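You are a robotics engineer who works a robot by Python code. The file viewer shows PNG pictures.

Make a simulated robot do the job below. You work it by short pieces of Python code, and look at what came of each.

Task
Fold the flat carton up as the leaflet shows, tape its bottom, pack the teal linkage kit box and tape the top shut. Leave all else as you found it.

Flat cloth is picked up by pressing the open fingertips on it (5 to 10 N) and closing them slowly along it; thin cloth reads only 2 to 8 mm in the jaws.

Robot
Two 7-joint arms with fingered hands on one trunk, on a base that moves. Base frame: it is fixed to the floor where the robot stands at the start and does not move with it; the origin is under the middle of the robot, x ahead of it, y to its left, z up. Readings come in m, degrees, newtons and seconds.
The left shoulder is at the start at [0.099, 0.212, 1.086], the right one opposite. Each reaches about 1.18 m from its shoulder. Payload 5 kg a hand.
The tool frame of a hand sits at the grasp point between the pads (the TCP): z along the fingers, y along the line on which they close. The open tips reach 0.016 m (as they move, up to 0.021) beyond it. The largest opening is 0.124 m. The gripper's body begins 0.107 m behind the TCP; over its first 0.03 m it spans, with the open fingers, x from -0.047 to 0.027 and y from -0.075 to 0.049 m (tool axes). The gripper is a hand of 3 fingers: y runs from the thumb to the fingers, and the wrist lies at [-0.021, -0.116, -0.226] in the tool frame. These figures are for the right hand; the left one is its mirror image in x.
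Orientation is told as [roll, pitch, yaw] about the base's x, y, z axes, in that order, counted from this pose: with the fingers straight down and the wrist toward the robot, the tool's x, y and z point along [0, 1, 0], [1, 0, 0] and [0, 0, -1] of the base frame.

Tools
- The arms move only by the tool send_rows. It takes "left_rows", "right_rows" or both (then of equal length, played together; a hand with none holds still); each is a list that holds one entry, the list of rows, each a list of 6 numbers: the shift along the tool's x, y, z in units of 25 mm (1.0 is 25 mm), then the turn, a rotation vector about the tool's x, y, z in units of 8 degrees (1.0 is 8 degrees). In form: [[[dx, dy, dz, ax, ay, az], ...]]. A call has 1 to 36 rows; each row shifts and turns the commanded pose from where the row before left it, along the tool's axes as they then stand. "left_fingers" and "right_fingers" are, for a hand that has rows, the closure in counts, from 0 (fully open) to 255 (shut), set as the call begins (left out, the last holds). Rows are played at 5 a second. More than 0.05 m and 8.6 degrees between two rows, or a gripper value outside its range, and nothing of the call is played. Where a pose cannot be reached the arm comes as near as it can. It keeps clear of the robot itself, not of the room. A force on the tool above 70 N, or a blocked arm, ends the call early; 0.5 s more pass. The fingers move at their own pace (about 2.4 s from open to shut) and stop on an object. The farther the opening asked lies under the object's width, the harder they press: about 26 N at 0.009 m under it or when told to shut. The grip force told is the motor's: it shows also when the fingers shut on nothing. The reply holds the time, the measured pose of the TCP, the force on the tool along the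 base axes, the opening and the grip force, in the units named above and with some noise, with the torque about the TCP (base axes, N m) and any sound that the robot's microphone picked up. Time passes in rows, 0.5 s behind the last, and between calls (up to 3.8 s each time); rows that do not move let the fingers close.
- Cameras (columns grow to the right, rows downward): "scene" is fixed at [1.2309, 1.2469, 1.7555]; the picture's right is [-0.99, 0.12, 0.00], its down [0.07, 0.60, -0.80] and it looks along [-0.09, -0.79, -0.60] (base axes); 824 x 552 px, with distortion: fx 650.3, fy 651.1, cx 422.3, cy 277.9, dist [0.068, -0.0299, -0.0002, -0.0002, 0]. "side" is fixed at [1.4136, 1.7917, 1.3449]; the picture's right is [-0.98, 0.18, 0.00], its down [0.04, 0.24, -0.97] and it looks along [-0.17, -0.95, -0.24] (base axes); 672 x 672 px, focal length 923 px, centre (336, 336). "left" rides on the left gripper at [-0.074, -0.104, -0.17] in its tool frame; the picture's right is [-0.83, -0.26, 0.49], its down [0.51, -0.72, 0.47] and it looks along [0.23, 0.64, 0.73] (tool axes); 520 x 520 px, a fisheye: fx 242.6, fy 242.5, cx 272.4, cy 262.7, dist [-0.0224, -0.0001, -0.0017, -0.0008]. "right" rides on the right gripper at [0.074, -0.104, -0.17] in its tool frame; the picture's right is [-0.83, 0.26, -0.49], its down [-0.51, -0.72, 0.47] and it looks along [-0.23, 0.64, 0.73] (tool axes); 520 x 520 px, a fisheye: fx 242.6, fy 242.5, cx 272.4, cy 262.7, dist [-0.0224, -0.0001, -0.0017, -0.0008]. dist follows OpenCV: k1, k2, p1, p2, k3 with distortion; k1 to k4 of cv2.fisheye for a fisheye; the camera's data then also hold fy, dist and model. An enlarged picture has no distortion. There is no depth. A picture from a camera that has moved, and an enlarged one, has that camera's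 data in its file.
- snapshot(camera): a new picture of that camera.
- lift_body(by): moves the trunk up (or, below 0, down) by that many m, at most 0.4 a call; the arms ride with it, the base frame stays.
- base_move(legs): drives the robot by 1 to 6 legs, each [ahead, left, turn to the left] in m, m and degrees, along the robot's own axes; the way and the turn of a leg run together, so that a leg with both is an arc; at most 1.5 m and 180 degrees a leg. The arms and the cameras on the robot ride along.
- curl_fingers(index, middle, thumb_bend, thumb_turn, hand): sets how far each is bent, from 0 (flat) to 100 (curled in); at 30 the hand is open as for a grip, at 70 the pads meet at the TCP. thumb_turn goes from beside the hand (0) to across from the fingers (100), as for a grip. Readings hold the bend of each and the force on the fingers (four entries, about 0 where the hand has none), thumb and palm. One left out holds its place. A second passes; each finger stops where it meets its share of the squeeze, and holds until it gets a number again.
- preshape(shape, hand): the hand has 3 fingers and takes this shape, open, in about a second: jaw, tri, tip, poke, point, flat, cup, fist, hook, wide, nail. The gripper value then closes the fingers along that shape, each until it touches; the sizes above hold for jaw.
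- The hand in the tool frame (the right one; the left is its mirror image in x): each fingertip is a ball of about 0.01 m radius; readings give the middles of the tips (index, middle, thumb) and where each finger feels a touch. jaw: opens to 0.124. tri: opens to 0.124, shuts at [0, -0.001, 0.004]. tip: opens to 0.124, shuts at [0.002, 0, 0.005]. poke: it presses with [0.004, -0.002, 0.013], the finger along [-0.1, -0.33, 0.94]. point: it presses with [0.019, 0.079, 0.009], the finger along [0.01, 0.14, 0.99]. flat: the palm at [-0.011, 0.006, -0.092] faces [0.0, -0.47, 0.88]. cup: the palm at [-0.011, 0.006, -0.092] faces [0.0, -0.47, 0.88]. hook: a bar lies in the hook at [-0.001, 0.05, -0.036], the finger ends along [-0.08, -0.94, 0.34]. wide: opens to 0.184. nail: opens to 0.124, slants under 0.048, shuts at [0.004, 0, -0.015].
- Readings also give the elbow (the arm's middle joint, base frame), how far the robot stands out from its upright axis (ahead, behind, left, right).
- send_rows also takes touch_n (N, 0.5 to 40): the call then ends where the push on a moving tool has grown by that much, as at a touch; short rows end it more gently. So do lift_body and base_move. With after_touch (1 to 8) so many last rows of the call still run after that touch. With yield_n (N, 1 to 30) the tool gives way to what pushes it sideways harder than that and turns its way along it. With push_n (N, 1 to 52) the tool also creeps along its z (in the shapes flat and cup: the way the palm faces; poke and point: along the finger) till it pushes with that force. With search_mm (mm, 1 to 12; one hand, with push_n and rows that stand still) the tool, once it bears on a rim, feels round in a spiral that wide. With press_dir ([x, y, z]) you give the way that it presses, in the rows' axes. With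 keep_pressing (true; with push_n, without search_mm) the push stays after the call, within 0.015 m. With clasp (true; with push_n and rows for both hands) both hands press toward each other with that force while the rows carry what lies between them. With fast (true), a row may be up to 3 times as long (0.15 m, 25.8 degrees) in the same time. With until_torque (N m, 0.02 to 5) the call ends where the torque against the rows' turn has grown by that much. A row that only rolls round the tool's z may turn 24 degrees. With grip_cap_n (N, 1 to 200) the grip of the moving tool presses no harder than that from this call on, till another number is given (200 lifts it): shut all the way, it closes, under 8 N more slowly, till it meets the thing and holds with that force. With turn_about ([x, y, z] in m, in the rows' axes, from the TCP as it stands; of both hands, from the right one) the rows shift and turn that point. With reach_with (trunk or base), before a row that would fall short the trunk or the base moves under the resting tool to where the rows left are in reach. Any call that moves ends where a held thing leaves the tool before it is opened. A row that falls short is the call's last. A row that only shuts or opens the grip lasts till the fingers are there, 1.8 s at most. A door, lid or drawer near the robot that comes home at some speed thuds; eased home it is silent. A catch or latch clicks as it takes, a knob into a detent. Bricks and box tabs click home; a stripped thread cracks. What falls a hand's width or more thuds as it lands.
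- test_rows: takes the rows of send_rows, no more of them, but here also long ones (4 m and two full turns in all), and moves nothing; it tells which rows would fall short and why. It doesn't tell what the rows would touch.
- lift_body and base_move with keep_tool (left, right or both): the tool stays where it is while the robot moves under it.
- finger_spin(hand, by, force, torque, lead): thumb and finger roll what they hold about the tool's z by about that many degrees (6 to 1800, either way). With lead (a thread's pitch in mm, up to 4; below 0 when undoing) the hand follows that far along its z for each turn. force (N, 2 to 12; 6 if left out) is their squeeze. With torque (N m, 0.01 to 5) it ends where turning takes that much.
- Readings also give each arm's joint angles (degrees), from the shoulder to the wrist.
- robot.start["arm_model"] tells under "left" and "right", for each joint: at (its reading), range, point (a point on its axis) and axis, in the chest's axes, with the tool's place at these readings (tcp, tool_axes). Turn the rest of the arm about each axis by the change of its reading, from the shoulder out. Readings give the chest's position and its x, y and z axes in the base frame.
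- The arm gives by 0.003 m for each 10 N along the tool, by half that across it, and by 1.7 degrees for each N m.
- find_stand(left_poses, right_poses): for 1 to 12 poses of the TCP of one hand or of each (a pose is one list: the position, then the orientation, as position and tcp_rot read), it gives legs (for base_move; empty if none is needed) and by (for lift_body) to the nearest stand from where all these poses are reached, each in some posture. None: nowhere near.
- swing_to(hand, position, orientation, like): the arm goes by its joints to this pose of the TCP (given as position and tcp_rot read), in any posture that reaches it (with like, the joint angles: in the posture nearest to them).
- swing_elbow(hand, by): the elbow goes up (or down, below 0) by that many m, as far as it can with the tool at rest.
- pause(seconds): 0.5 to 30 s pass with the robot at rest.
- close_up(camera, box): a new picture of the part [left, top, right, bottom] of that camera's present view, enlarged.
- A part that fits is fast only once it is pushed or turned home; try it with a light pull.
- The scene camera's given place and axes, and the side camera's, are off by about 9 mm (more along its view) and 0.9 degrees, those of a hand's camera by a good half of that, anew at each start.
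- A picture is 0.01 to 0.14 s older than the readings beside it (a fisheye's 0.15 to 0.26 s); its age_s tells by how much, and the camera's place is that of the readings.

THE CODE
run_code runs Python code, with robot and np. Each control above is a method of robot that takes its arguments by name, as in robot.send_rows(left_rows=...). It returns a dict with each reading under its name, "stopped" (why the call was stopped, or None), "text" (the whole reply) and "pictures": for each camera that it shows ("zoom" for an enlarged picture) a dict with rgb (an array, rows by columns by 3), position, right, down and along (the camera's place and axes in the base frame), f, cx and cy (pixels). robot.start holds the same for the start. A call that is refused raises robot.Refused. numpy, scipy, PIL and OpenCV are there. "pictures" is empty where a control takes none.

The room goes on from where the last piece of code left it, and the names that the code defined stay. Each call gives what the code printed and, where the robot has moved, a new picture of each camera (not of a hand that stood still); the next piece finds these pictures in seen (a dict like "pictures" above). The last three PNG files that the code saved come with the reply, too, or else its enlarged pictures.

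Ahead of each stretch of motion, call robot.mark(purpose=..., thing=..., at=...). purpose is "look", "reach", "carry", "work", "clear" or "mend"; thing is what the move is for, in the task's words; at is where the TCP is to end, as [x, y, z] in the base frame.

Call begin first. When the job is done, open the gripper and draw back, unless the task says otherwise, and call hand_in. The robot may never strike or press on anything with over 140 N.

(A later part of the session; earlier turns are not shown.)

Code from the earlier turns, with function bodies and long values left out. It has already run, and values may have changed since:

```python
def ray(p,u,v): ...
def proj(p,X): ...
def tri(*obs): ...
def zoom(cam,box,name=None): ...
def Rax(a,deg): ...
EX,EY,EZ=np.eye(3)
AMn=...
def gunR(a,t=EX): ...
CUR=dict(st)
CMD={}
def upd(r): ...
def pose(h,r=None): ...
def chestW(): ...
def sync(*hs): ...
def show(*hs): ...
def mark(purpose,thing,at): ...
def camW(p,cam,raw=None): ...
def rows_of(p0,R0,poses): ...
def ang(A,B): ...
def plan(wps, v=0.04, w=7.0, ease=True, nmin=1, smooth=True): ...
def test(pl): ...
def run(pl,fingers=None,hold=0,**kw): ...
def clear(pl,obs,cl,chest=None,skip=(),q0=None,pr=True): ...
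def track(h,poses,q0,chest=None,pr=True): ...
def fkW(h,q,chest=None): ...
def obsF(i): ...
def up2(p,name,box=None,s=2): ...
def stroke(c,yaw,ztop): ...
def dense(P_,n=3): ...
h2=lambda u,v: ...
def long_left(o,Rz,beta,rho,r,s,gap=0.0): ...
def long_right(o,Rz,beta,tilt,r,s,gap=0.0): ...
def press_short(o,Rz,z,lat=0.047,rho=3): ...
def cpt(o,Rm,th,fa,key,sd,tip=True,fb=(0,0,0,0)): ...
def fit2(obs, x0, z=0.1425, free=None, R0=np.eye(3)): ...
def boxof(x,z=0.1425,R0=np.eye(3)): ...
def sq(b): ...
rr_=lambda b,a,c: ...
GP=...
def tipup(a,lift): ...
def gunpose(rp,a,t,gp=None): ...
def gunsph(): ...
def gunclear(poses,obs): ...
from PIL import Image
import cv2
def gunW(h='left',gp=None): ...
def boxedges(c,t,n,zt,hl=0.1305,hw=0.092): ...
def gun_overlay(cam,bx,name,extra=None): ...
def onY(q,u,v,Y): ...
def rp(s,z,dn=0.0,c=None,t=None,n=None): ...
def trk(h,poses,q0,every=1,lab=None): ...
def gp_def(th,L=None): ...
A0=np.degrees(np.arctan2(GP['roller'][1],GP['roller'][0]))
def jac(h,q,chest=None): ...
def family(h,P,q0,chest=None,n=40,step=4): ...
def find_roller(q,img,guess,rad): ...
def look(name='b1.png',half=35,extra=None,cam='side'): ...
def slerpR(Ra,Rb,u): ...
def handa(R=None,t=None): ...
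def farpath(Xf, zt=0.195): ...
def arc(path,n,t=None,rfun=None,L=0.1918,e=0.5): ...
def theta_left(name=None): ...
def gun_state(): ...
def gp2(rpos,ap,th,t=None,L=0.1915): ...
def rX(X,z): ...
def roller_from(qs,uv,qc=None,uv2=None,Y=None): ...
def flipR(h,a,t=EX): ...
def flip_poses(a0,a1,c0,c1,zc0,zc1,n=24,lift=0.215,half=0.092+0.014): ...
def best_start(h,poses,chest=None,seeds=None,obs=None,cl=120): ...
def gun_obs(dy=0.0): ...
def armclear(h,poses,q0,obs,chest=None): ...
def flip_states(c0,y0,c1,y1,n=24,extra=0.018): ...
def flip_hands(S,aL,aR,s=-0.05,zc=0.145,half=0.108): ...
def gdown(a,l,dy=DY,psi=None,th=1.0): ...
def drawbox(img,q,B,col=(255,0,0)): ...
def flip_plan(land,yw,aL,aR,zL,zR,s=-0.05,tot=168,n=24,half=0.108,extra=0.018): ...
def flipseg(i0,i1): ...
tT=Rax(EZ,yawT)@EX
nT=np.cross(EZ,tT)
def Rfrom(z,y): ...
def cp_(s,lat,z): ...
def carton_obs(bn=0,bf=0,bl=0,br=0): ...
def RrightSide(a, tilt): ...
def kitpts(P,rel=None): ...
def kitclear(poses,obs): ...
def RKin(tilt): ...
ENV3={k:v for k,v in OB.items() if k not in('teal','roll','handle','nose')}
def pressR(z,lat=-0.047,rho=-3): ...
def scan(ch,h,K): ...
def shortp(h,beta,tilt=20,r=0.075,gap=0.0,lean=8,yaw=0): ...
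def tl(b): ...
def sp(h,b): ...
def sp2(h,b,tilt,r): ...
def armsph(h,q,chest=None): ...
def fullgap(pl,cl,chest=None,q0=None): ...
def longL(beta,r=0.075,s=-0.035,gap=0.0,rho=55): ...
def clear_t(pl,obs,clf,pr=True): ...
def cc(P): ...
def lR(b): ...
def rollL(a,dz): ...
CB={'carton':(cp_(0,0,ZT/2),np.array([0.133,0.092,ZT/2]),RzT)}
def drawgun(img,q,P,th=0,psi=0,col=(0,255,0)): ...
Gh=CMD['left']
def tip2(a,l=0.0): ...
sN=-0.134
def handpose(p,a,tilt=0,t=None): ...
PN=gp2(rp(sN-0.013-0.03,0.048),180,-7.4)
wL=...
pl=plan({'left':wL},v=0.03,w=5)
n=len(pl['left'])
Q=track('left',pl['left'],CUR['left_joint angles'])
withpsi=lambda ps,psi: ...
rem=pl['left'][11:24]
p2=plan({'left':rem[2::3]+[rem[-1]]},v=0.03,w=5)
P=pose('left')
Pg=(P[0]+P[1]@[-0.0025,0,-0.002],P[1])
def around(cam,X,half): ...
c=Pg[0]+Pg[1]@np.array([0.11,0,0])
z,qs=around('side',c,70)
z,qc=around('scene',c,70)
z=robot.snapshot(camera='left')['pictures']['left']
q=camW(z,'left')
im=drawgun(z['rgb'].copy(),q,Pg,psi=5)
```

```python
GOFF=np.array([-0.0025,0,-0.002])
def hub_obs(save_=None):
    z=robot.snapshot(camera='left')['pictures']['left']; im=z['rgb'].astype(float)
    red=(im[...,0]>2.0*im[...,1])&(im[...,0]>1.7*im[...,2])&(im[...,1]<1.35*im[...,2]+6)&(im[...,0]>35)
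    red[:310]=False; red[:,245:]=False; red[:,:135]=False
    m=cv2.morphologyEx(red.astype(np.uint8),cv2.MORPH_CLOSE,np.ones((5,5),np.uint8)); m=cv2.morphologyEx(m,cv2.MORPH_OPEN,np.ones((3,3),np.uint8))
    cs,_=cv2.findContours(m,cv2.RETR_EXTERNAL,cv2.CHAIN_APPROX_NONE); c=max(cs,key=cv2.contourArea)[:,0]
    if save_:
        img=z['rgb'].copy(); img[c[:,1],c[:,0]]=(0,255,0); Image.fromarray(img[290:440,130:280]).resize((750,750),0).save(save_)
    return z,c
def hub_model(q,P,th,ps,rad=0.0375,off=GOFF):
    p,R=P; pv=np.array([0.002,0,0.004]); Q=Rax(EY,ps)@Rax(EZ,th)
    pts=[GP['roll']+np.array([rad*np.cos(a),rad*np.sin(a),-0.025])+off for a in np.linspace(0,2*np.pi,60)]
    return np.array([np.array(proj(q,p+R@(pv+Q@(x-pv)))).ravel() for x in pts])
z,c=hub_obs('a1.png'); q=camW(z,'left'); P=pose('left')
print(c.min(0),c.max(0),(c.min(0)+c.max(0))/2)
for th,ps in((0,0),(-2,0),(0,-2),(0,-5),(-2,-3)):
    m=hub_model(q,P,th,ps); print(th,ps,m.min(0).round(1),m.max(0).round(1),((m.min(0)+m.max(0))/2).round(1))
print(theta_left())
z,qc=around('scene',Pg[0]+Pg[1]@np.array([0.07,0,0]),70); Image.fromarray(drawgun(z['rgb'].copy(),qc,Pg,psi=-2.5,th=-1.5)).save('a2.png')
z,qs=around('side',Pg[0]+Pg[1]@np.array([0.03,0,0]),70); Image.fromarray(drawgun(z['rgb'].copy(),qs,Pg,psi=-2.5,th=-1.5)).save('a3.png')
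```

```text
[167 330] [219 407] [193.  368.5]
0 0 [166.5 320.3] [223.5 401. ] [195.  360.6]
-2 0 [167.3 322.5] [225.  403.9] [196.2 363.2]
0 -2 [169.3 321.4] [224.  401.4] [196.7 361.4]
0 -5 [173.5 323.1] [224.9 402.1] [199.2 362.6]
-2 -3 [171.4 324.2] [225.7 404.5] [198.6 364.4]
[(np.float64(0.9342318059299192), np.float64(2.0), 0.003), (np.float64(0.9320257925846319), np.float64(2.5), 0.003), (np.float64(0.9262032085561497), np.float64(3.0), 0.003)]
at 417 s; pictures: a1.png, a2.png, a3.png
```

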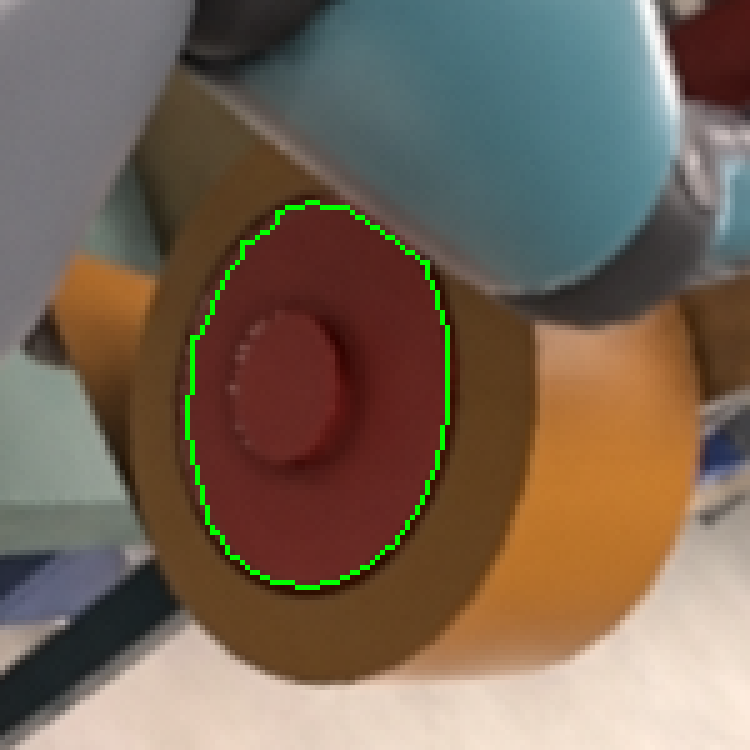

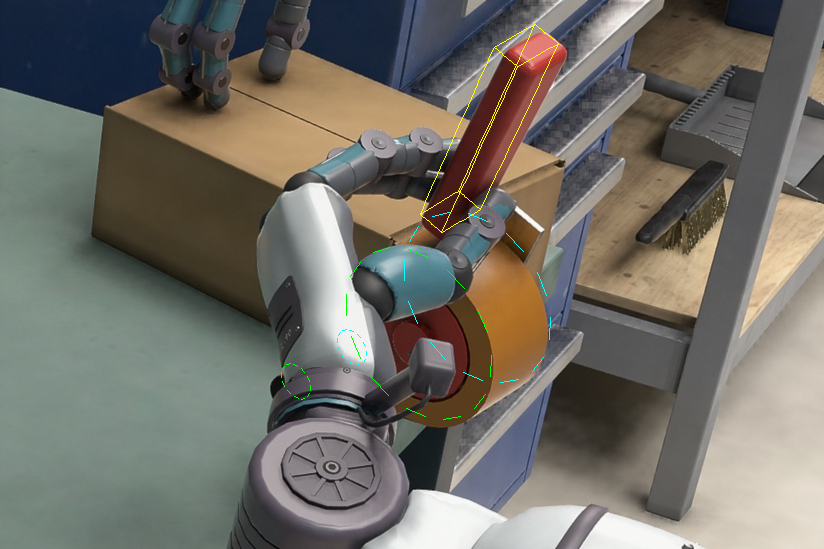

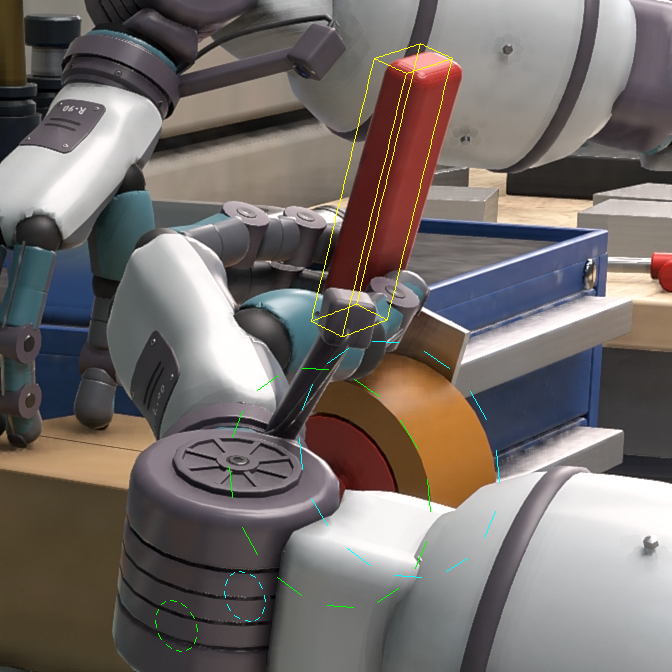

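```python
PSI=-1.5
PN=gp2(rp(sN-0.013-0.025,0.050),180,-7.4,L=0.189)
wL=[handpose([-0.15,-0.34,0.20],130,2),handpose([-0.213,-0.425,0.105],162,0),PN]
pl=plan({'left':wL},v=0.03,w=4.5); print(len(pl['left']))
Q=track('left',pl['left'],CUR['left_joint angles'])
def withth(ps,th,psi): return [(p+R@GOFF,R@Rax(EY,psi)@Rax(EZ,th)) for p,R in ps]
gunclear(withth(pl['left'],-8,-2),{**ENV3,**CB}); gunclear(withth(pl['left'],-2,-2),{**ENV3,**CB}); clear(pl,{**ENV3,**CB},{'left':230}); print(armclear('left',pl['left'],CUR['left_joint angles'],{**ENV3,**CB})[0])
if test(pl):
    mark('carry','tape gun',PN[0])
    run(pl); show(); print(handa(), theta_left())
    P=pose('left'); Pg=(P[0]+P[1]@GOFF,P[1]); c=Pg[0]+Pg[1]@np.array([0.17,0,0])
    z,qs=around('side',c,45); Image.fromarray(drawgun(z['rgb'].copy(),qs,Pg,psi=PSI,th=-7.4)).save('a2.png')
    z,qc=around('scene',c,45); Image.fromarray(drawgun(z['rgb'].copy(),qc,Pg,psi=PSI,th=-7.4)).save('a1.png')
```

```text
17
left end [   1.    4.   12.   97.  133. -108.  -80.] max step 5 min|q6| 70 max err 0.000 margins [ 61.  27. 125.  30.  21.   7.  92.]
gun [((0.027, 16, 0), 'carton'), ((0.042, 16, 0), 'table'), ((0.39, 16, 2), 'cab'), ((0.421, 0, 0), 'leaf')]
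gun [((0.028, 16, 0), 'carton'), ((0.055, 16, 33), 'table'), ((0.39, 16, 2), 'cab'), ((0.411, 0, 0), 'leaf')]
left [((0.086, 16, 39), 'table'), ((0.193, 5, 20), 'carton'), ((0.419, 0, 34), 'leaf'), ((0.423, 0, 34), 'leafbase'), ((0.49, 0, 16), 'bush')] margin (7, 0.0, 16) maxerr 0.0 [   1.    5.   11.   97.  134. -108.  -80.]
[('table', (0.086, 16, 1)), ('carton', (0.214, 16, 1)), ('leaf', (0.432, 0, 1))]
17 rows: every row is in reach
t 421.1 stopped: None
left p [-0.2092 -0.4633  0.0489] z [-0.25 -0.97  0.  ] y [ 0.07 -0.02  1.  ] F [-0.1  0.  -4.3] M [0.09 0.25 0.01] w 0.014 g 25.9 ff [20.2, 3.7, 0.1, 0.0, 28.1, 0.1] q [  -0.   12.    4.   97.  139. -102.  -86.]
right p [ 0.2189 -0.5851  0.12  ] z [ 0.01 -0.   -1.  ] y [ 0.27  0.96 -0.  ] F [ 0.3  1.1 10.5] M [ 0.1   0.09 -0.03] w 0.0487 g 0.1 ff [6.1, 0.0, 0.1, 0.0, 4.8, 0.1] q [ 74.  24. -57.  82.  78. -71. -34.]
175.8991991140254 [(np.float64(0.19394310186601407), np.float64(-5.5), 0.006), (np.float64(0.19392451672292113), np.float64(-8.5), 0.006), (np.float64(0.19323076923076923), np.float64(-9.0), 0.006)]
at 421 s; pictures: scene, left, side, a2.png, a1.png
```

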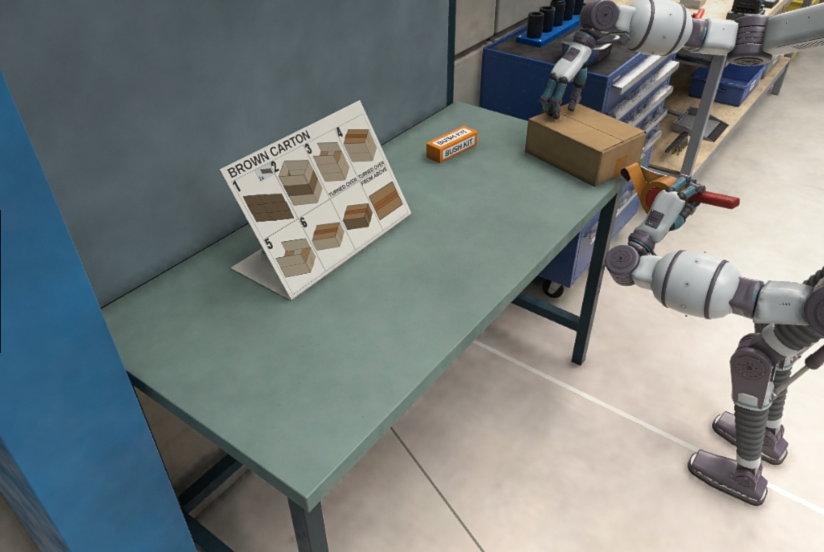

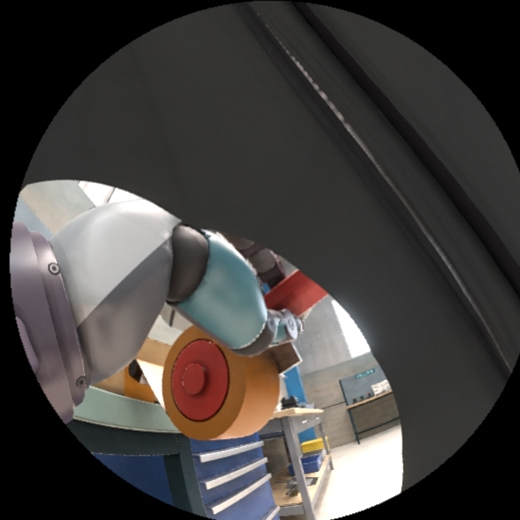

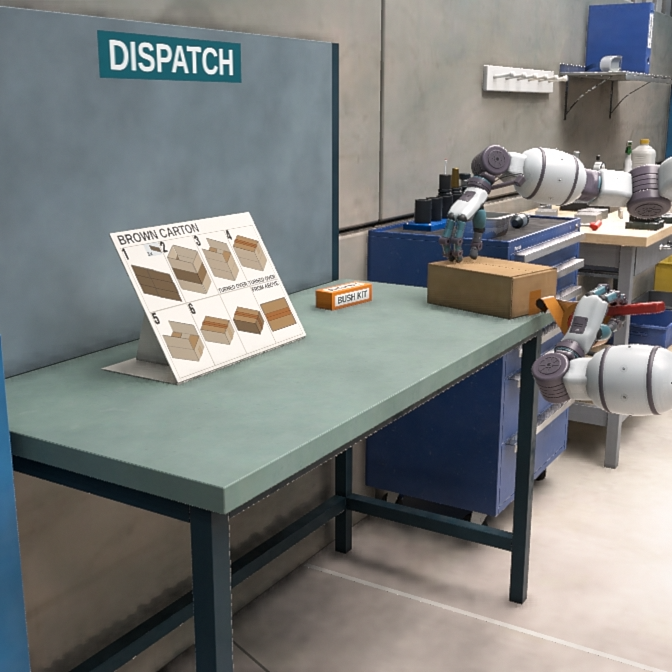

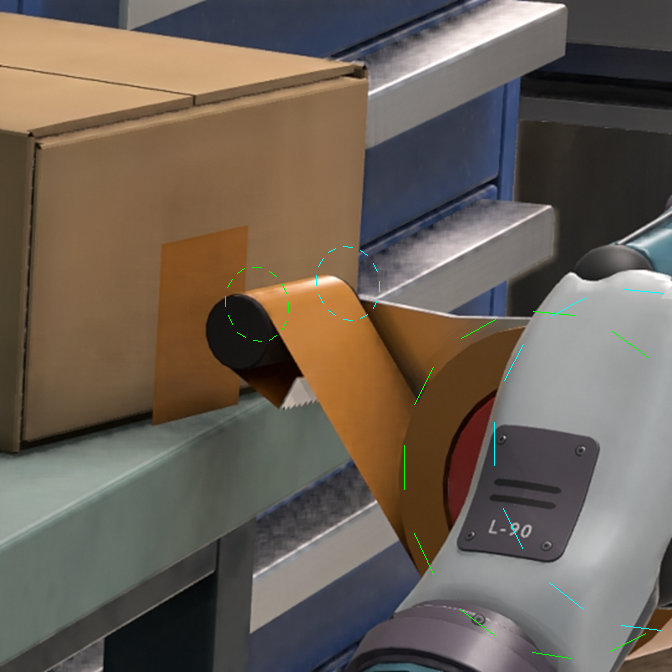

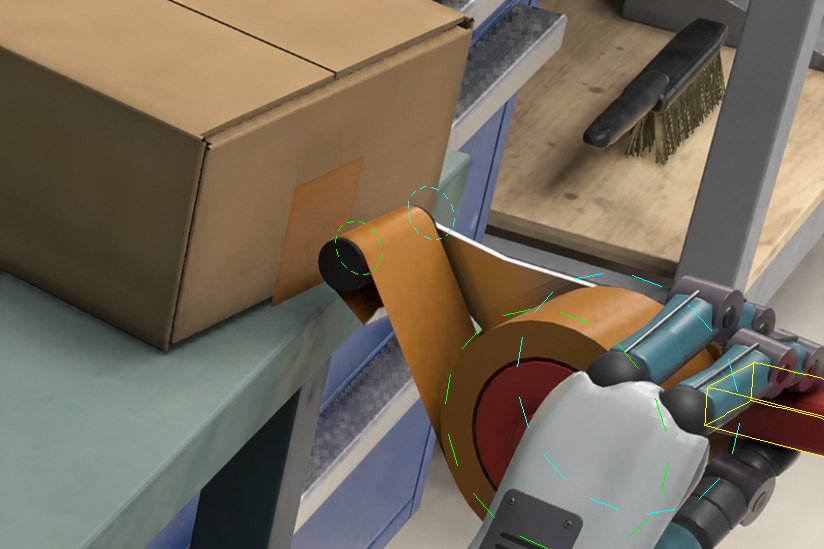

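```python
a,res=tri((qs,240,332),(qc,343,265)); print('roller face',cc(a),res,'local',(P[1].T@(a-P[0])).round(4))
for nm,o in {'seam end':((193,99),(336,73)),'tape TL':((162,244),(296,188)),'tape TR':((248,226),(363,156)),'tape BL':((152,424),(272,306)),'corner top L':((36,143),(206,145)),'corner bot L':((20,450),(170,345))}.items():
    x,res=tri((qs,*o[0]),(qc,*o[1])); print(nm,cc(x),res)
z=robot.snapshot(camera='right')['pictures']['right']; q=camW(z,'right'); im=drawgun(z['rgb'].copy(),q,Pg,psi=PSI,th=-7.4); drawbox(im,q,CB['carton']); Image.fromarray(im[60:460,0:400]).resize((900,900),Image.LANCZOS).save('a3.png')
```

```text
roller face [-0.1688  0.0275  0.0388] [0.0001, 0.0001] local [ 0.1932  0.0038 -0.0203]
seam end [-0.1271 -0.0007  0.1052] [0.0005, 0.0005]
tape TL [-0.1368  0.0263  0.0625] [0.0003, 0.0003]
tape TR [-0.1359 -0.0218  0.062 ] [0.0, 0.0]
tape BL [-0.1357  0.0247  0.0028] [0.0003, 0.0003]
corner top L [-0.133   0.092   0.1029] [0.0001, 0.0001]
corner bot L [-0.1297  0.0871  0.0028] [0.0004, 0.0004]
at 421 s; pictures: a3.png
```

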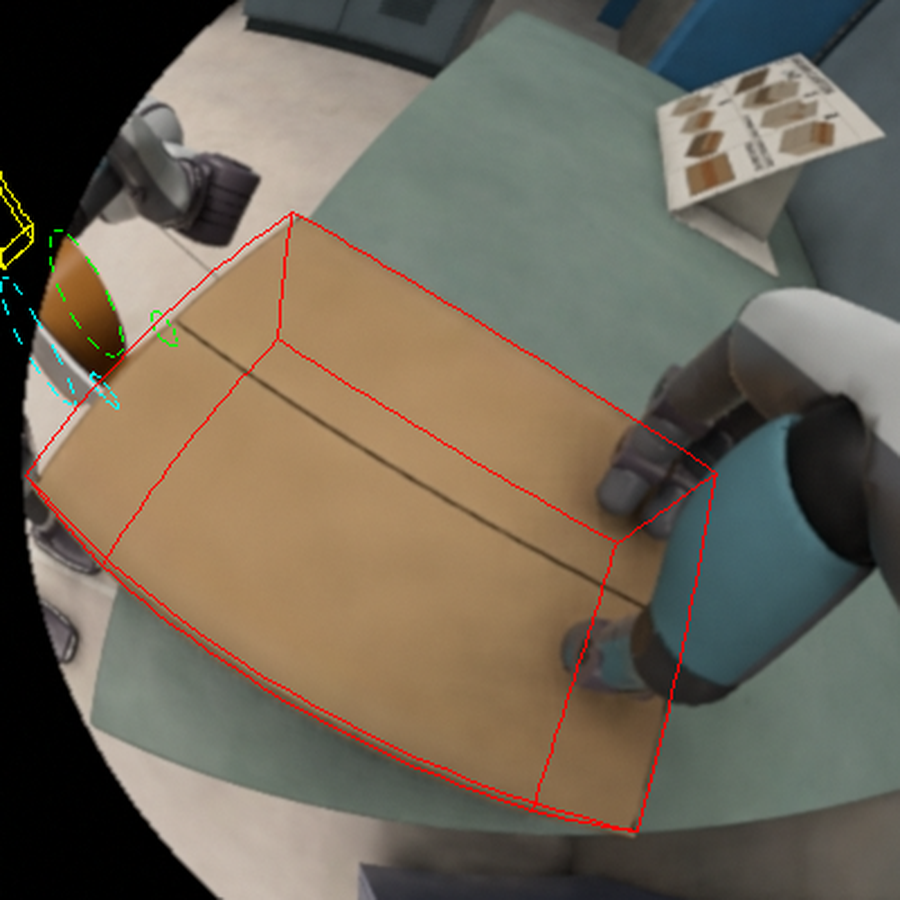

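```python
PSI=-0.5; LG=0.193; sN=-0.1345
PW=gp2(rp(sN-0.013-0.003,0.050),182,-10,L=LG); print(handa(PW[1]),PW[0])
RH=(CMD['right'][0]-EZ*0.0012,CMD['right'][1])
pl=plan({'left':[PW],'right':[RH]},v=0.006,w=1.5)
mark('work','carton top seam, tape gun',PW[0])
run(pl); show()
Rw=CMD['left'][1]
r=run({'left':[CMD['left']]*10},push_n=5.5,press_dir=[float(x) for x in Rw.T@tT]); show('left'); print(r['text'].split('\n')[-3:])
def meas(save=True):
    P=pose('left'); c=P[0]+P[1]@np.array([0.19,0.01,-0.02]); out=[]
    for cam,nm in(('side','a2.png'),('scene','a1.png')):
        z,q=around(cam,c,40); out.append((z,q))
    return out
def meas(th0=-8,save=True):
    P=pose('left'); a0=np.radians(A0+th0); c=P[0]+P[1]@np.array([LG*np.cos(a0),LG*np.sin(a0),-0.0203]); obs=[]
    for cam,nm in(('side','a2.png'),('scene','a1.png')):
        z,q=around(cam,c,40); g=np.array(proj(q,c)).ravel(); rad=0.0118*q['f']/np.linalg.norm(c-q['position'])
        uv=find_roller(q,z['rgb'],g,rad*(1 if cam=='side' else 0.9)); obs.append((q,*uv))
        img=z['rgb'].copy(); cv2.circle(img,(int(uv[0]),int(uv[1])),3,(0,255,0),1); Image.fromarray(img).save(nm)
    a,res=tri(*obs); loc=P[1].T@(a-P[0]); th=np.degrees(np.arctan2(loc[1],loc[0]))-A0
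    print('roller face',cc(a),res,'local',loc.round(4),'L %.4f th %.1f'%(np.hypot(*loc[:2]),th),"hand a %.1f a' %.1f"%(handa()%360,handa()%360+A0+th)); return cc(a),th
meas()
```

```text
-179.133999210647 [-0.1915 -0.4665  0.0433]
t 422.8 stopped: None
left p [-0.1935 -0.4679  0.0434] z [-0.26 -0.96 -0.  ] y [-0.02  0.    1.  ] F [ 0.3  0.8 -4.4] M [0.1  0.31 0.  ] w 0.0138 g 26.4 ff [17.9, 5.3, 0.0, 0.0, 27.2, 0.0] q [   4.   14.   -0.   94.  140. -104.  -92.]
right p [ 0.2193 -0.5851  0.1203] z [ 0. -0. -1.] y [ 0.27  0.96 -0.  ] F [-1.9  0.2 13.1] M [0.06 0.15 0.06] w 0.0456 g 0.1 ff [7.6, 0.0, 0.1, 0.0, 6.1, 0.0] q [ 74.  24. -57.  82.  78. -71. -34.]
t 425.3 stopped: None
   heard: rip
left p [-0.1884 -0.4684  0.0442] z [-0.27 -0.96 -0.  ] y [-0.02  0.    1.  ] F [-5.   0.8 -4.6] M [0.11 0.31 0.  ] w 0.0142 g 25.8 ff [17.5, 5.2, 0.0, 0.0, 27.8, 0.1] q [   4.   14.   -0.   94.  140. -104.  -91.]
['chest position: [0.1275, 0.0525, 1.344]', 'chest axes: [[0.6699, -0.6916, -0.2699], [0.7183, 0.6958, 0.0], [0.1878, -0.1938, 0.9629]]', 'heard: rip']
roller face [-0.1432  0.0202  0.0603] [0.0005, 0.0005] local [ 0.1969  0.0127 -0.0154] L 0.1973 th -7.5 hand a 181.0 a' 184.7
at 425 s; pictures: scene, left, side, a2.png, a1.png
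```

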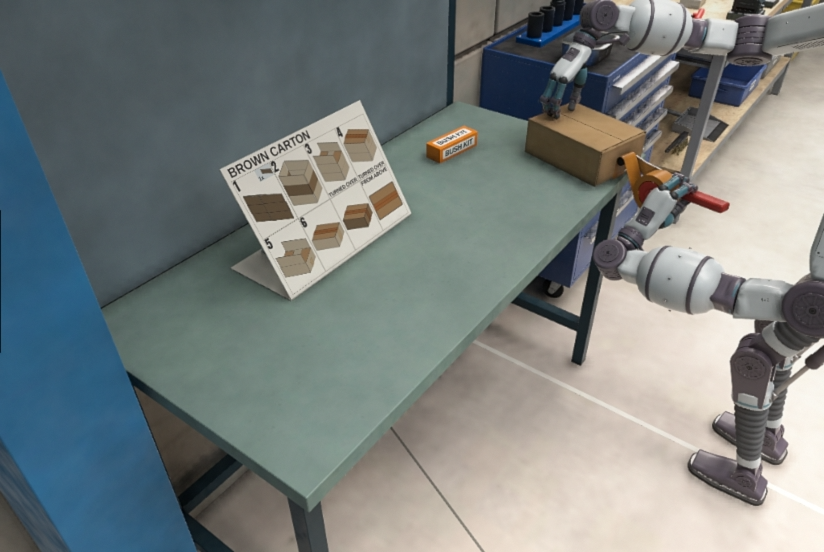

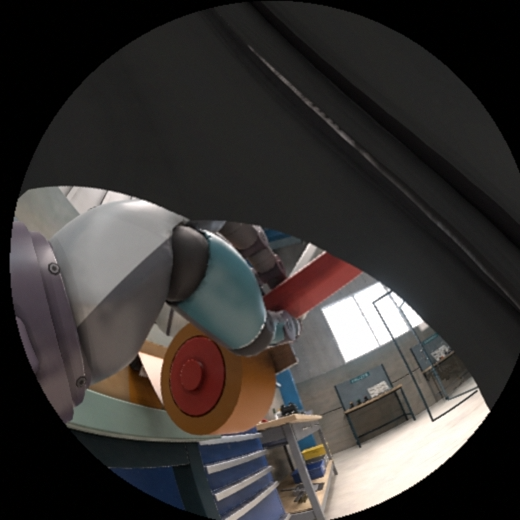

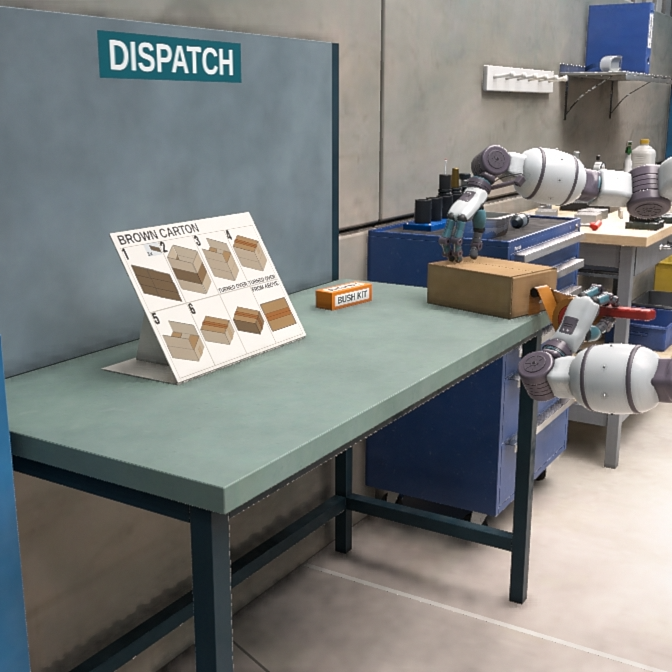

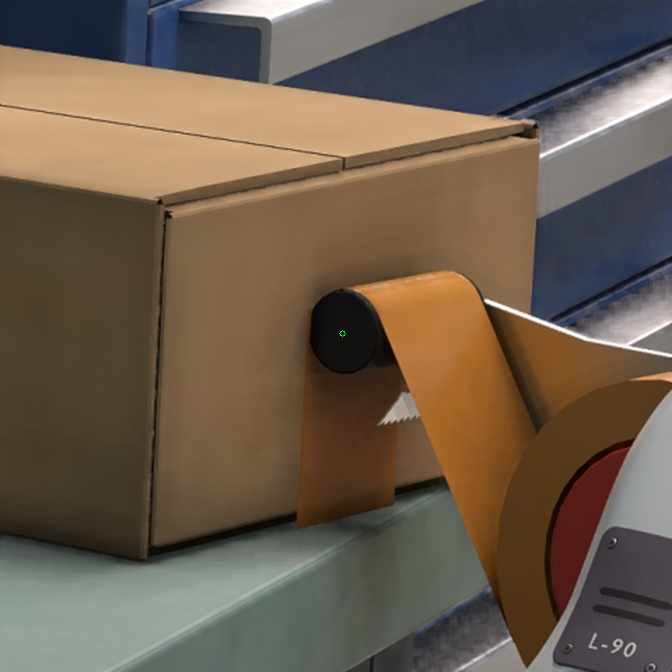

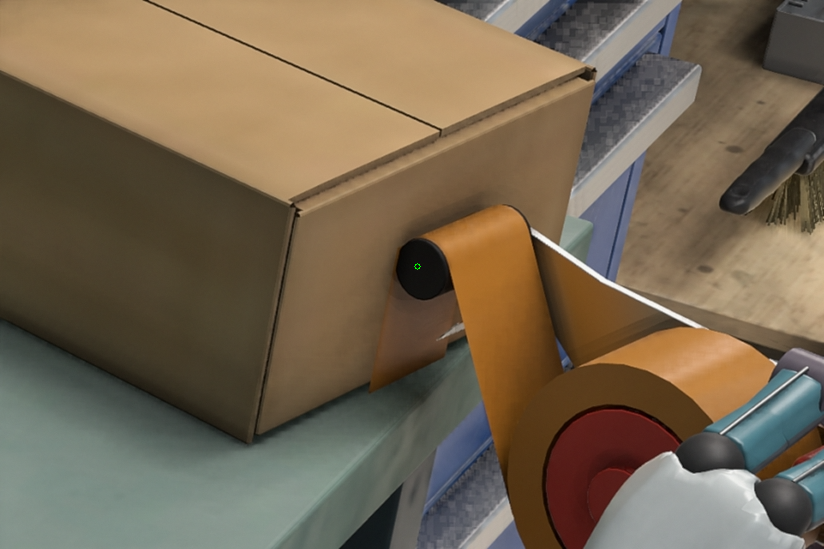

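```python
p0,Rw=CMD['left']
u=np.r_[0.4,0.8,np.ones(8),0.7,0.4]; u=np.cumsum(u)/u.sum()
r=run({'left':[(p0+EZ*0.039*x,Rw) for x in u]},hold=2,push_n=5.5,press_dir=[float(x) for x in Rw.T@tT]); show(); meas()
```

```text
t 428.6 stopped: None
   heard: rip
left p [-0.1825 -0.4707  0.083 ] z [-0.26 -0.96 -0.  ] y [-0.02  0.    1.  ] F [ 0.7  0.4 -4.2] M [ 0.06  0.31 -0.01] w 0.0143 g 26.0 ff [16.6, 5.6, 0.1, 0.1, 26.3, 0.0] q [   4.   14.    1.   99.  141. -100.  -88.]
right p [ 0.2191 -0.5851  0.1204] z [ 0. -0. -1.] y [0.27 0.96 0.  ] F [-1.4 -0.6 13.5] M [0.09 0.13 0.02] w 0.0462 g 0.1 ff [7.8, 0.0, 0.1, 0.1, 5.8, 0.0] q [ 74.  24. -57.  82.  78. -71. -34.]
roller face [-0.1388  0.0221  0.1132] [0.0008, 0.0008] local [ 0.1954  0.0268 -0.0176] L 0.1972 th -3.3 hand a 181.0 a' 188.8
at 429 s; pictures: scene, left, side, a2.png, a1.png
```

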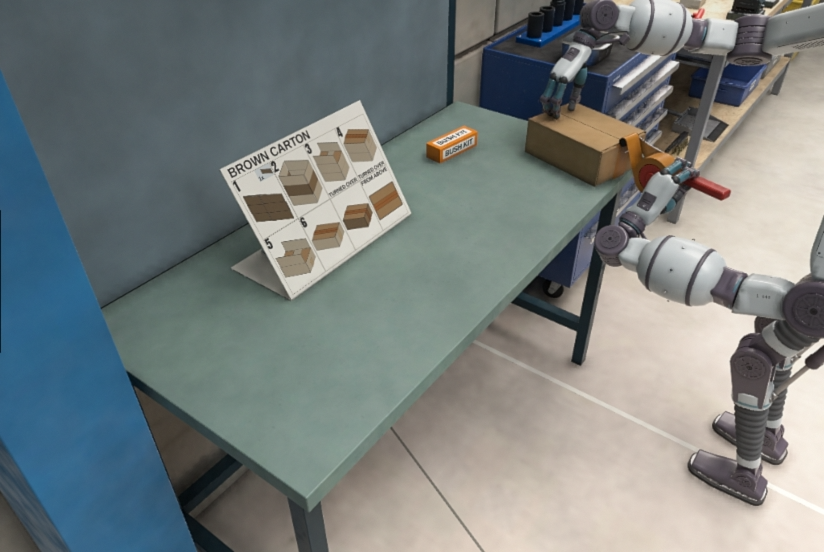

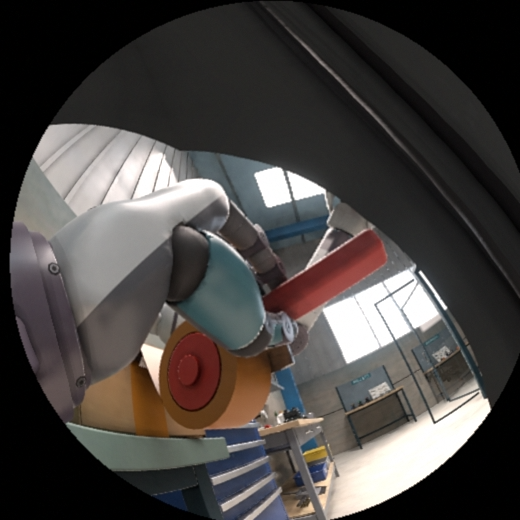

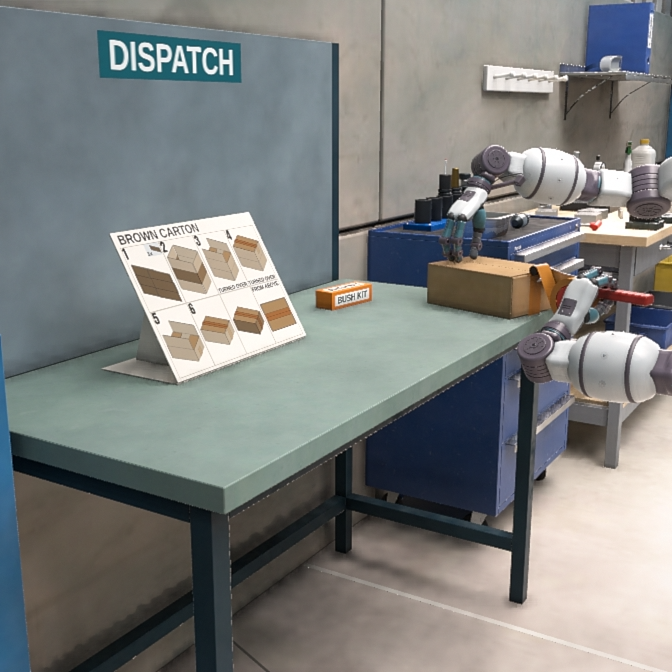

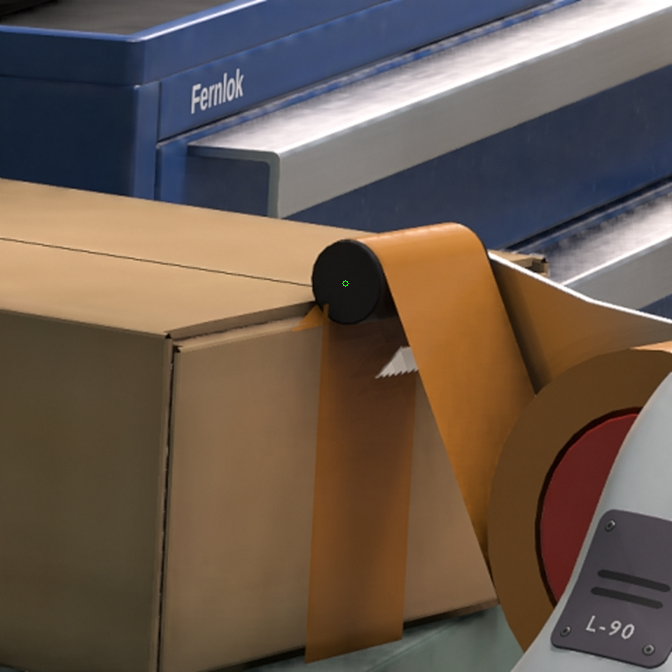

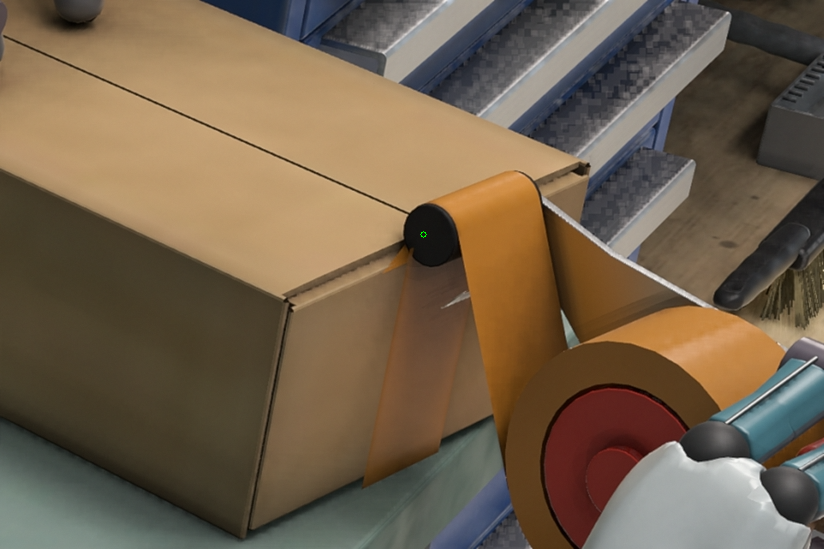

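```python
LG=0.194
P=pose('left'); ro=P[0]+P[1]@gp_def(-3.6,LG)['roller']; print(cc(ro))
sync('left'); s0,_,z0=cc(ro)
cpath=arc([(s0,z0,188.5,-3.6),(-0.144,0.121,165,-3.0),(-0.140,0.126,140,-1.2),(-0.131,0.127,112,1.5)],24,rfun=lambda s,z:rp(s,z),L=LG)
pl={'left':cpath}
print(np.abs(np.array(rows_of(*CMD['left'],cpath))).max(0))
Q=track('left',cpath,CUR['left_joint angles']); clear(pl,{**ENV3,**CB},{'left':230}); print(armclear('left',cpath,CUR['left_joint angles'],{**ENV3,**CB})[0])
print(fullgap({'left':cpath,'right':[RH]*24},{'left':230,'right':156}))
if test(pl):
    mark('work','carton top seam, tape gun',cpath[-1][0])
    run(pl,hold=2); show(); print(theta_left()); meas(1.5)
```

```text
[-0.1417 -0.0005  0.1117]
[0.0833 0.6036 0.0654 0.0135 0.02   0.559 ]
left end [ 13.  51. -12. 130. 124. -28.  14.] max step 6 min|q6| 28 max err 0.000 margins [ 62.  38. 135.  13.  21.  16.  86.]
left [((0.05, 0, 39), 'table'), ((0.17, 0, 34), 'carton'), ((0.442, 23, 20), 'cab'), ((0.451, 0, 39), 'leaf'), ((0.456, 0, 39), 'leafbase')] margin (13, 0.0, 21) maxerr 0.0 [ 11.  45.  -7. 130. 116. -33.  21.]
[('table', (0.05, 0, 1)), ('carton', (0.177, 0, 1)), ('leaf', (0.451, 0, 1))]
(0.182, 23, 20, 40)
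24 rows: every row is in reach
t 434.3 stopped: None
left p [-0.0565 -0.5032  0.3071] z [-0.27 -0.96 -0.01] y [ 0.95 -0.26  0.17] F [-0.  -1.3 -4.5] M [ 0.   -0.05  0.  ] w 0.015 g 26.0 ff [17.7, 7.3, 0.1, 0.0, 26.0, 0.0] q [ 15.  56. -16. 130. 134. -23.   5.]
right p [ 0.2193 -0.5852  0.1199] z [ 0. -0. -1.] y [ 0.27  0.96 -0.  ] F [-0.6  0.  11.9] M [-0.08  0.18 -0.02] w 0.0479 g 0.0 ff [5.0, 0.1, 0.1, 0.1, 7.2, 0.1] q [ 74.  24. -57.  82.  78. -71. -34.]
[(np.float64(0.9343124165554072), np.float64(4.5), 0.003), (np.float64(0.9286474973375932), np.float64(5.0), 0.003), (np.float64(0.9204876755897164), np.float64(4.0), 0.003)]
roller face [-0.2053  0.1134  0.1474] [0.0079, 0.0079] local [ 0.1578 -0.0282 -0.1063] L 0.1603 th -21.3 hand a 99.6 a' 89.5
at 434 s; pictures: scene, left, side, a2.png, a1.png
```

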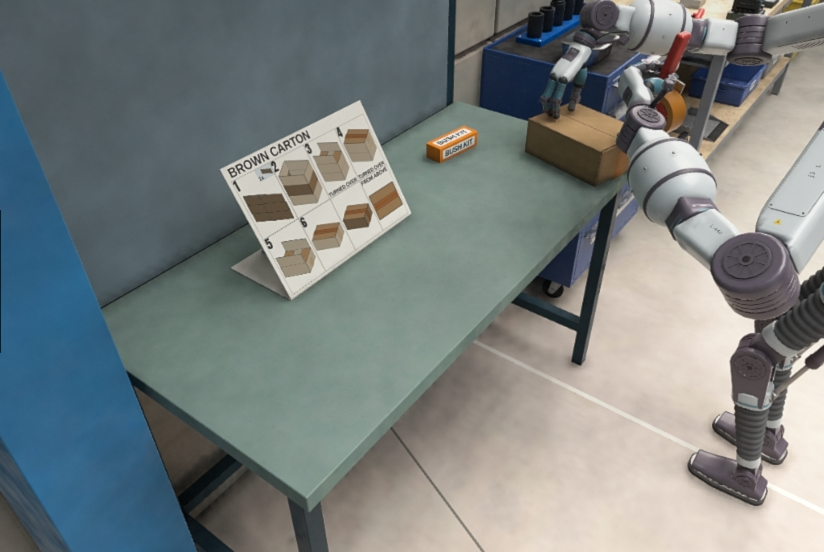

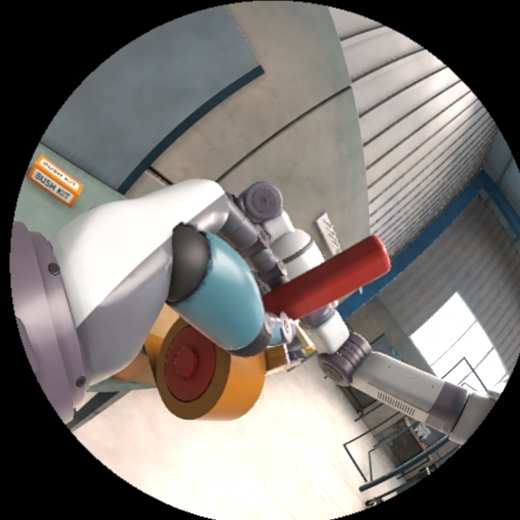

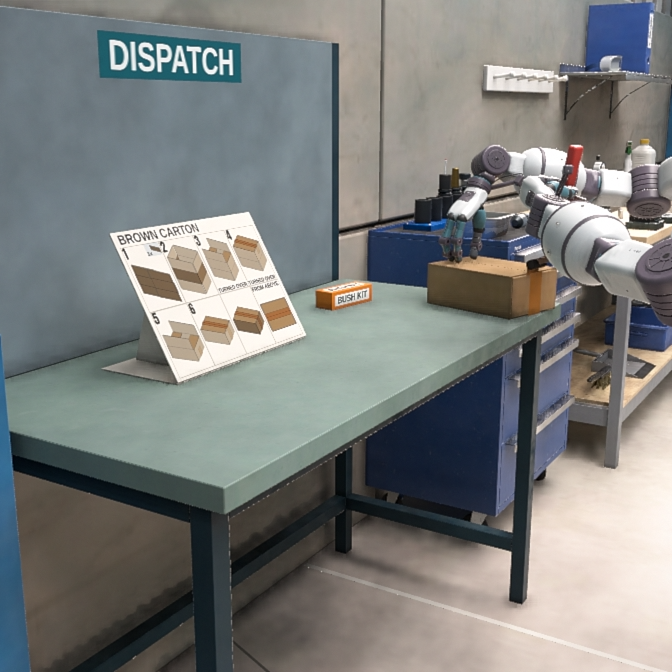

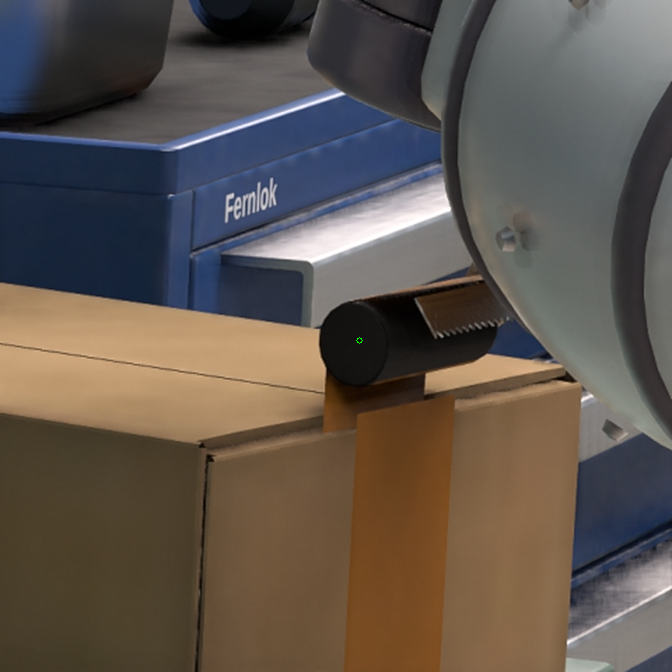

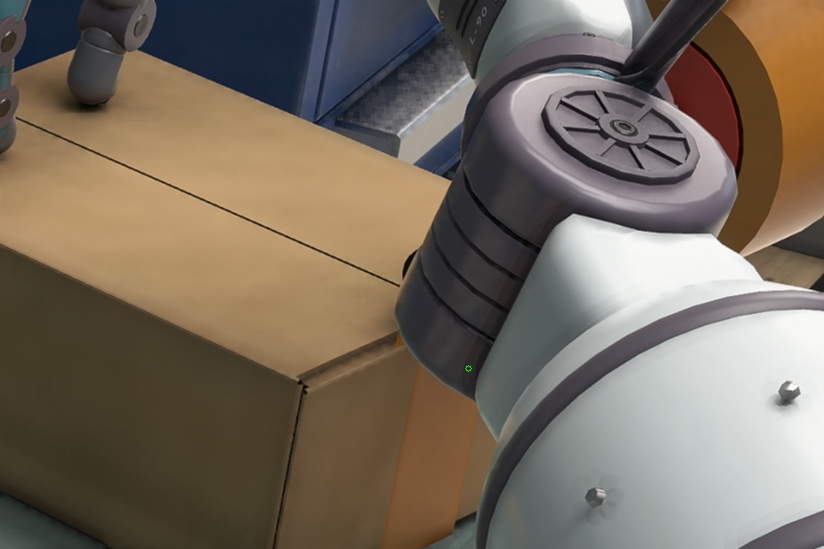

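```python
def meas1(th0=0,lat=0.0265,half=40,name='a2.png'):
    P=pose('left'); a0=np.radians(A0+th0); c=P[0]+P[1]@np.array([LG*np.cos(a0),LG*np.sin(a0),-0.0203])
    z,q=around('side',c,half); g=np.array(proj(q,c)).ravel(); rad=0.0118*q['f']/np.linalg.norm(c-q['position'])
    uv=find_roller(q,z['rgb'],g,rad); o,d=ray(q,*uv); a=o+d*((cp_(0,lat,0)-o)@nT)/(d@nT)
    img=z['rgb'].copy(); cv2.circle(img,(int(uv[0]),int(uv[1])),3,(0,255,0),1); Image.fromarray(img).save(name)
    loc=P[1].T@(a-P[0]); th=np.degrees(np.arctan2(loc[1],loc[0]))-A0
    print('roller face',cc(a),'local',loc.round(4),'L %.4f th %.1f'%(np.hypot(*loc[:2]),th),"hand a %.1f a' %.1f"%(handa(),handa()+A0+th)); return cc(a),th
meas1(1)
P=pose('left'); Pg=(P[0],P[1])
z=robot.snapshot(camera='right')['pictures']['right']; q=camW(z,'right'); im=drawgun(z['rgb'].copy(),q,Pg,psi=PSI,th=1.0); Image.fromarray(im[100:360,0:260]).resize((900,900),Image.LANCZOS).save('a3.png')
```

```text
roller face [-0.1351  0.0265  0.1283] local [ 0.1878  0.0377 -0.0191] L 0.1916 th 0.2 hand a 99.6 a' 110.9
at 434 s; pictures: a2.png, a3.png
```

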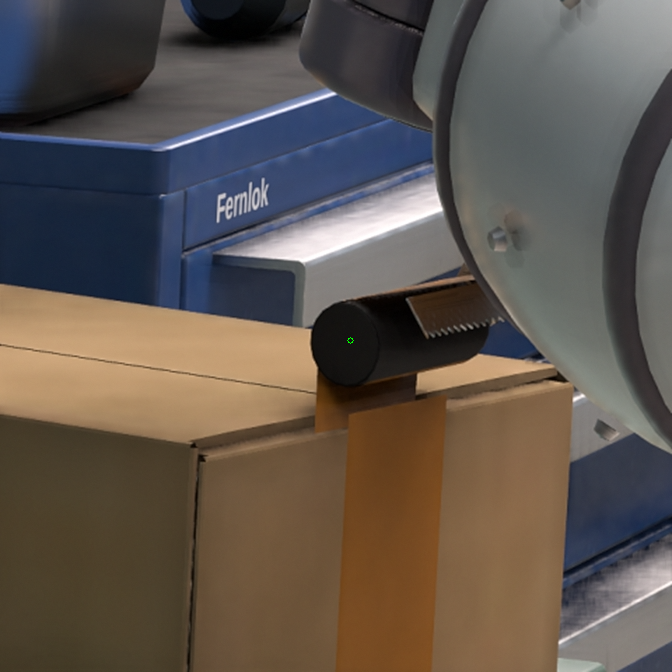

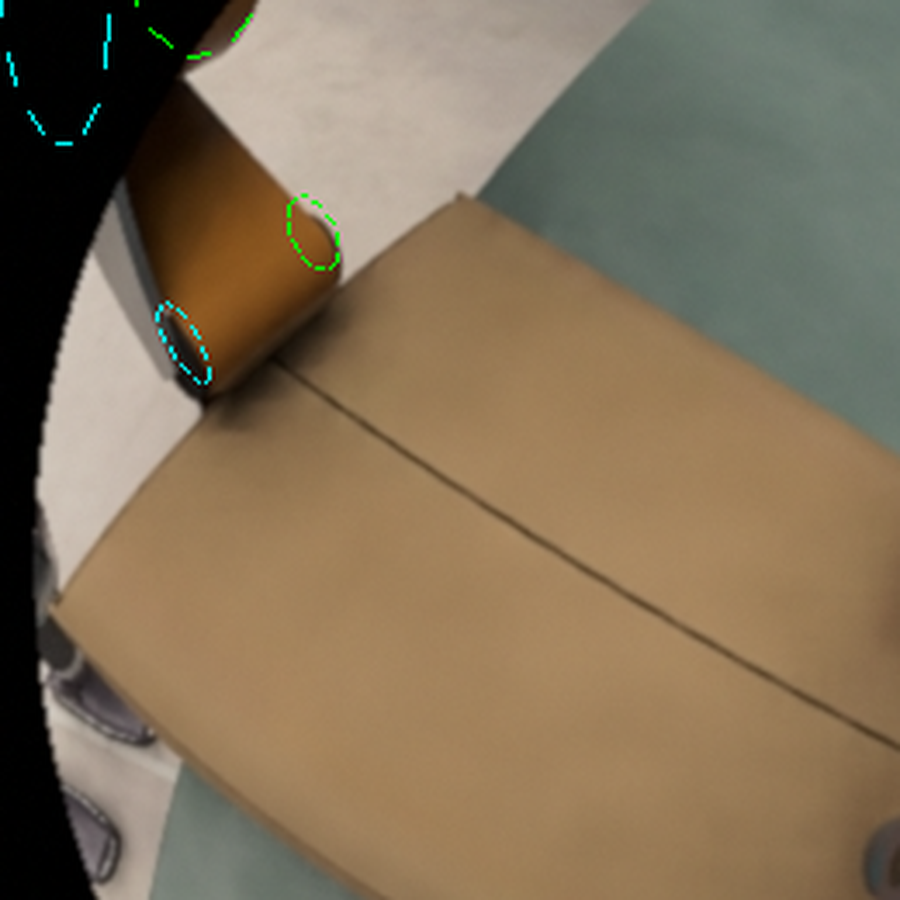

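```python
LG=0.1918
rS=lambda s,z:rp(s,z)
land=arc([(-0.135,0.1283,111.2,0.5),(-0.124,0.121,108.5,0.7),(-0.1235,0.1183,108,1.0),(-0.1235,0.1180,113.5,6.5)],10,rfun=rS,L=LG,e=0.3)
print(cc(CMD['left'][0]),[cc(P[0]) for P in land[::3]])
run({'left':land},hold=4); show(); print(theta_left()); meas1(6)
```

```text
[-0.2037  0.005   0.3069] [array([-0.2013,  0.005 ,  0.3065]), array([-0.1892,  0.005 ,  0.3039]), array([-0.1886,  0.005 ,  0.2986]), array([-0.2   ,  0.005 ,  0.2939])]
t 437.5 stopped: None
   heard: rip
left p [-0.0548 -0.506   0.2954] z [-0.27 -0.96 -0.  ] y [ 0.96 -0.27  0.11] F [-0.7  0.3  2.6] M [-0.08 -0.43  0.04] w 0.0151 g 25.9 ff [15.5, 12.2, 0.0, 0.0, 27.6, 0.1] q [ 16.  57. -19. 130. 133. -22.   8.]
right p [ 0.219  -0.5856  0.1187] z [ 0.  0. -1.] y [0.27 0.96 0.  ] F [ 0.5 -0.7 11.8] M [0.05 0.11 0.  ] w 0.0499 g 0.0 ff [6.1, 0.0, 0.1, 0.0, 5.1, 0.0] q [ 74.  24. -57.  82.  78. -71. -34.]
[(np.float64(0.9122340425531915), np.float64(12.5), 0.006), (np.float64(0.9112881806108898), np.float64(12.0), 0.006), (np.float64(0.9060509554140127), np.float64(13.0), 0.006)]
roller face [-0.119   0.0265  0.1181] local [ 0.1854  0.0619 -0.0218] L 0.1954 th 7.3 hand a 96.4 a' 114.9
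at 437 s; pictures: scene, left, side, a2.png
```

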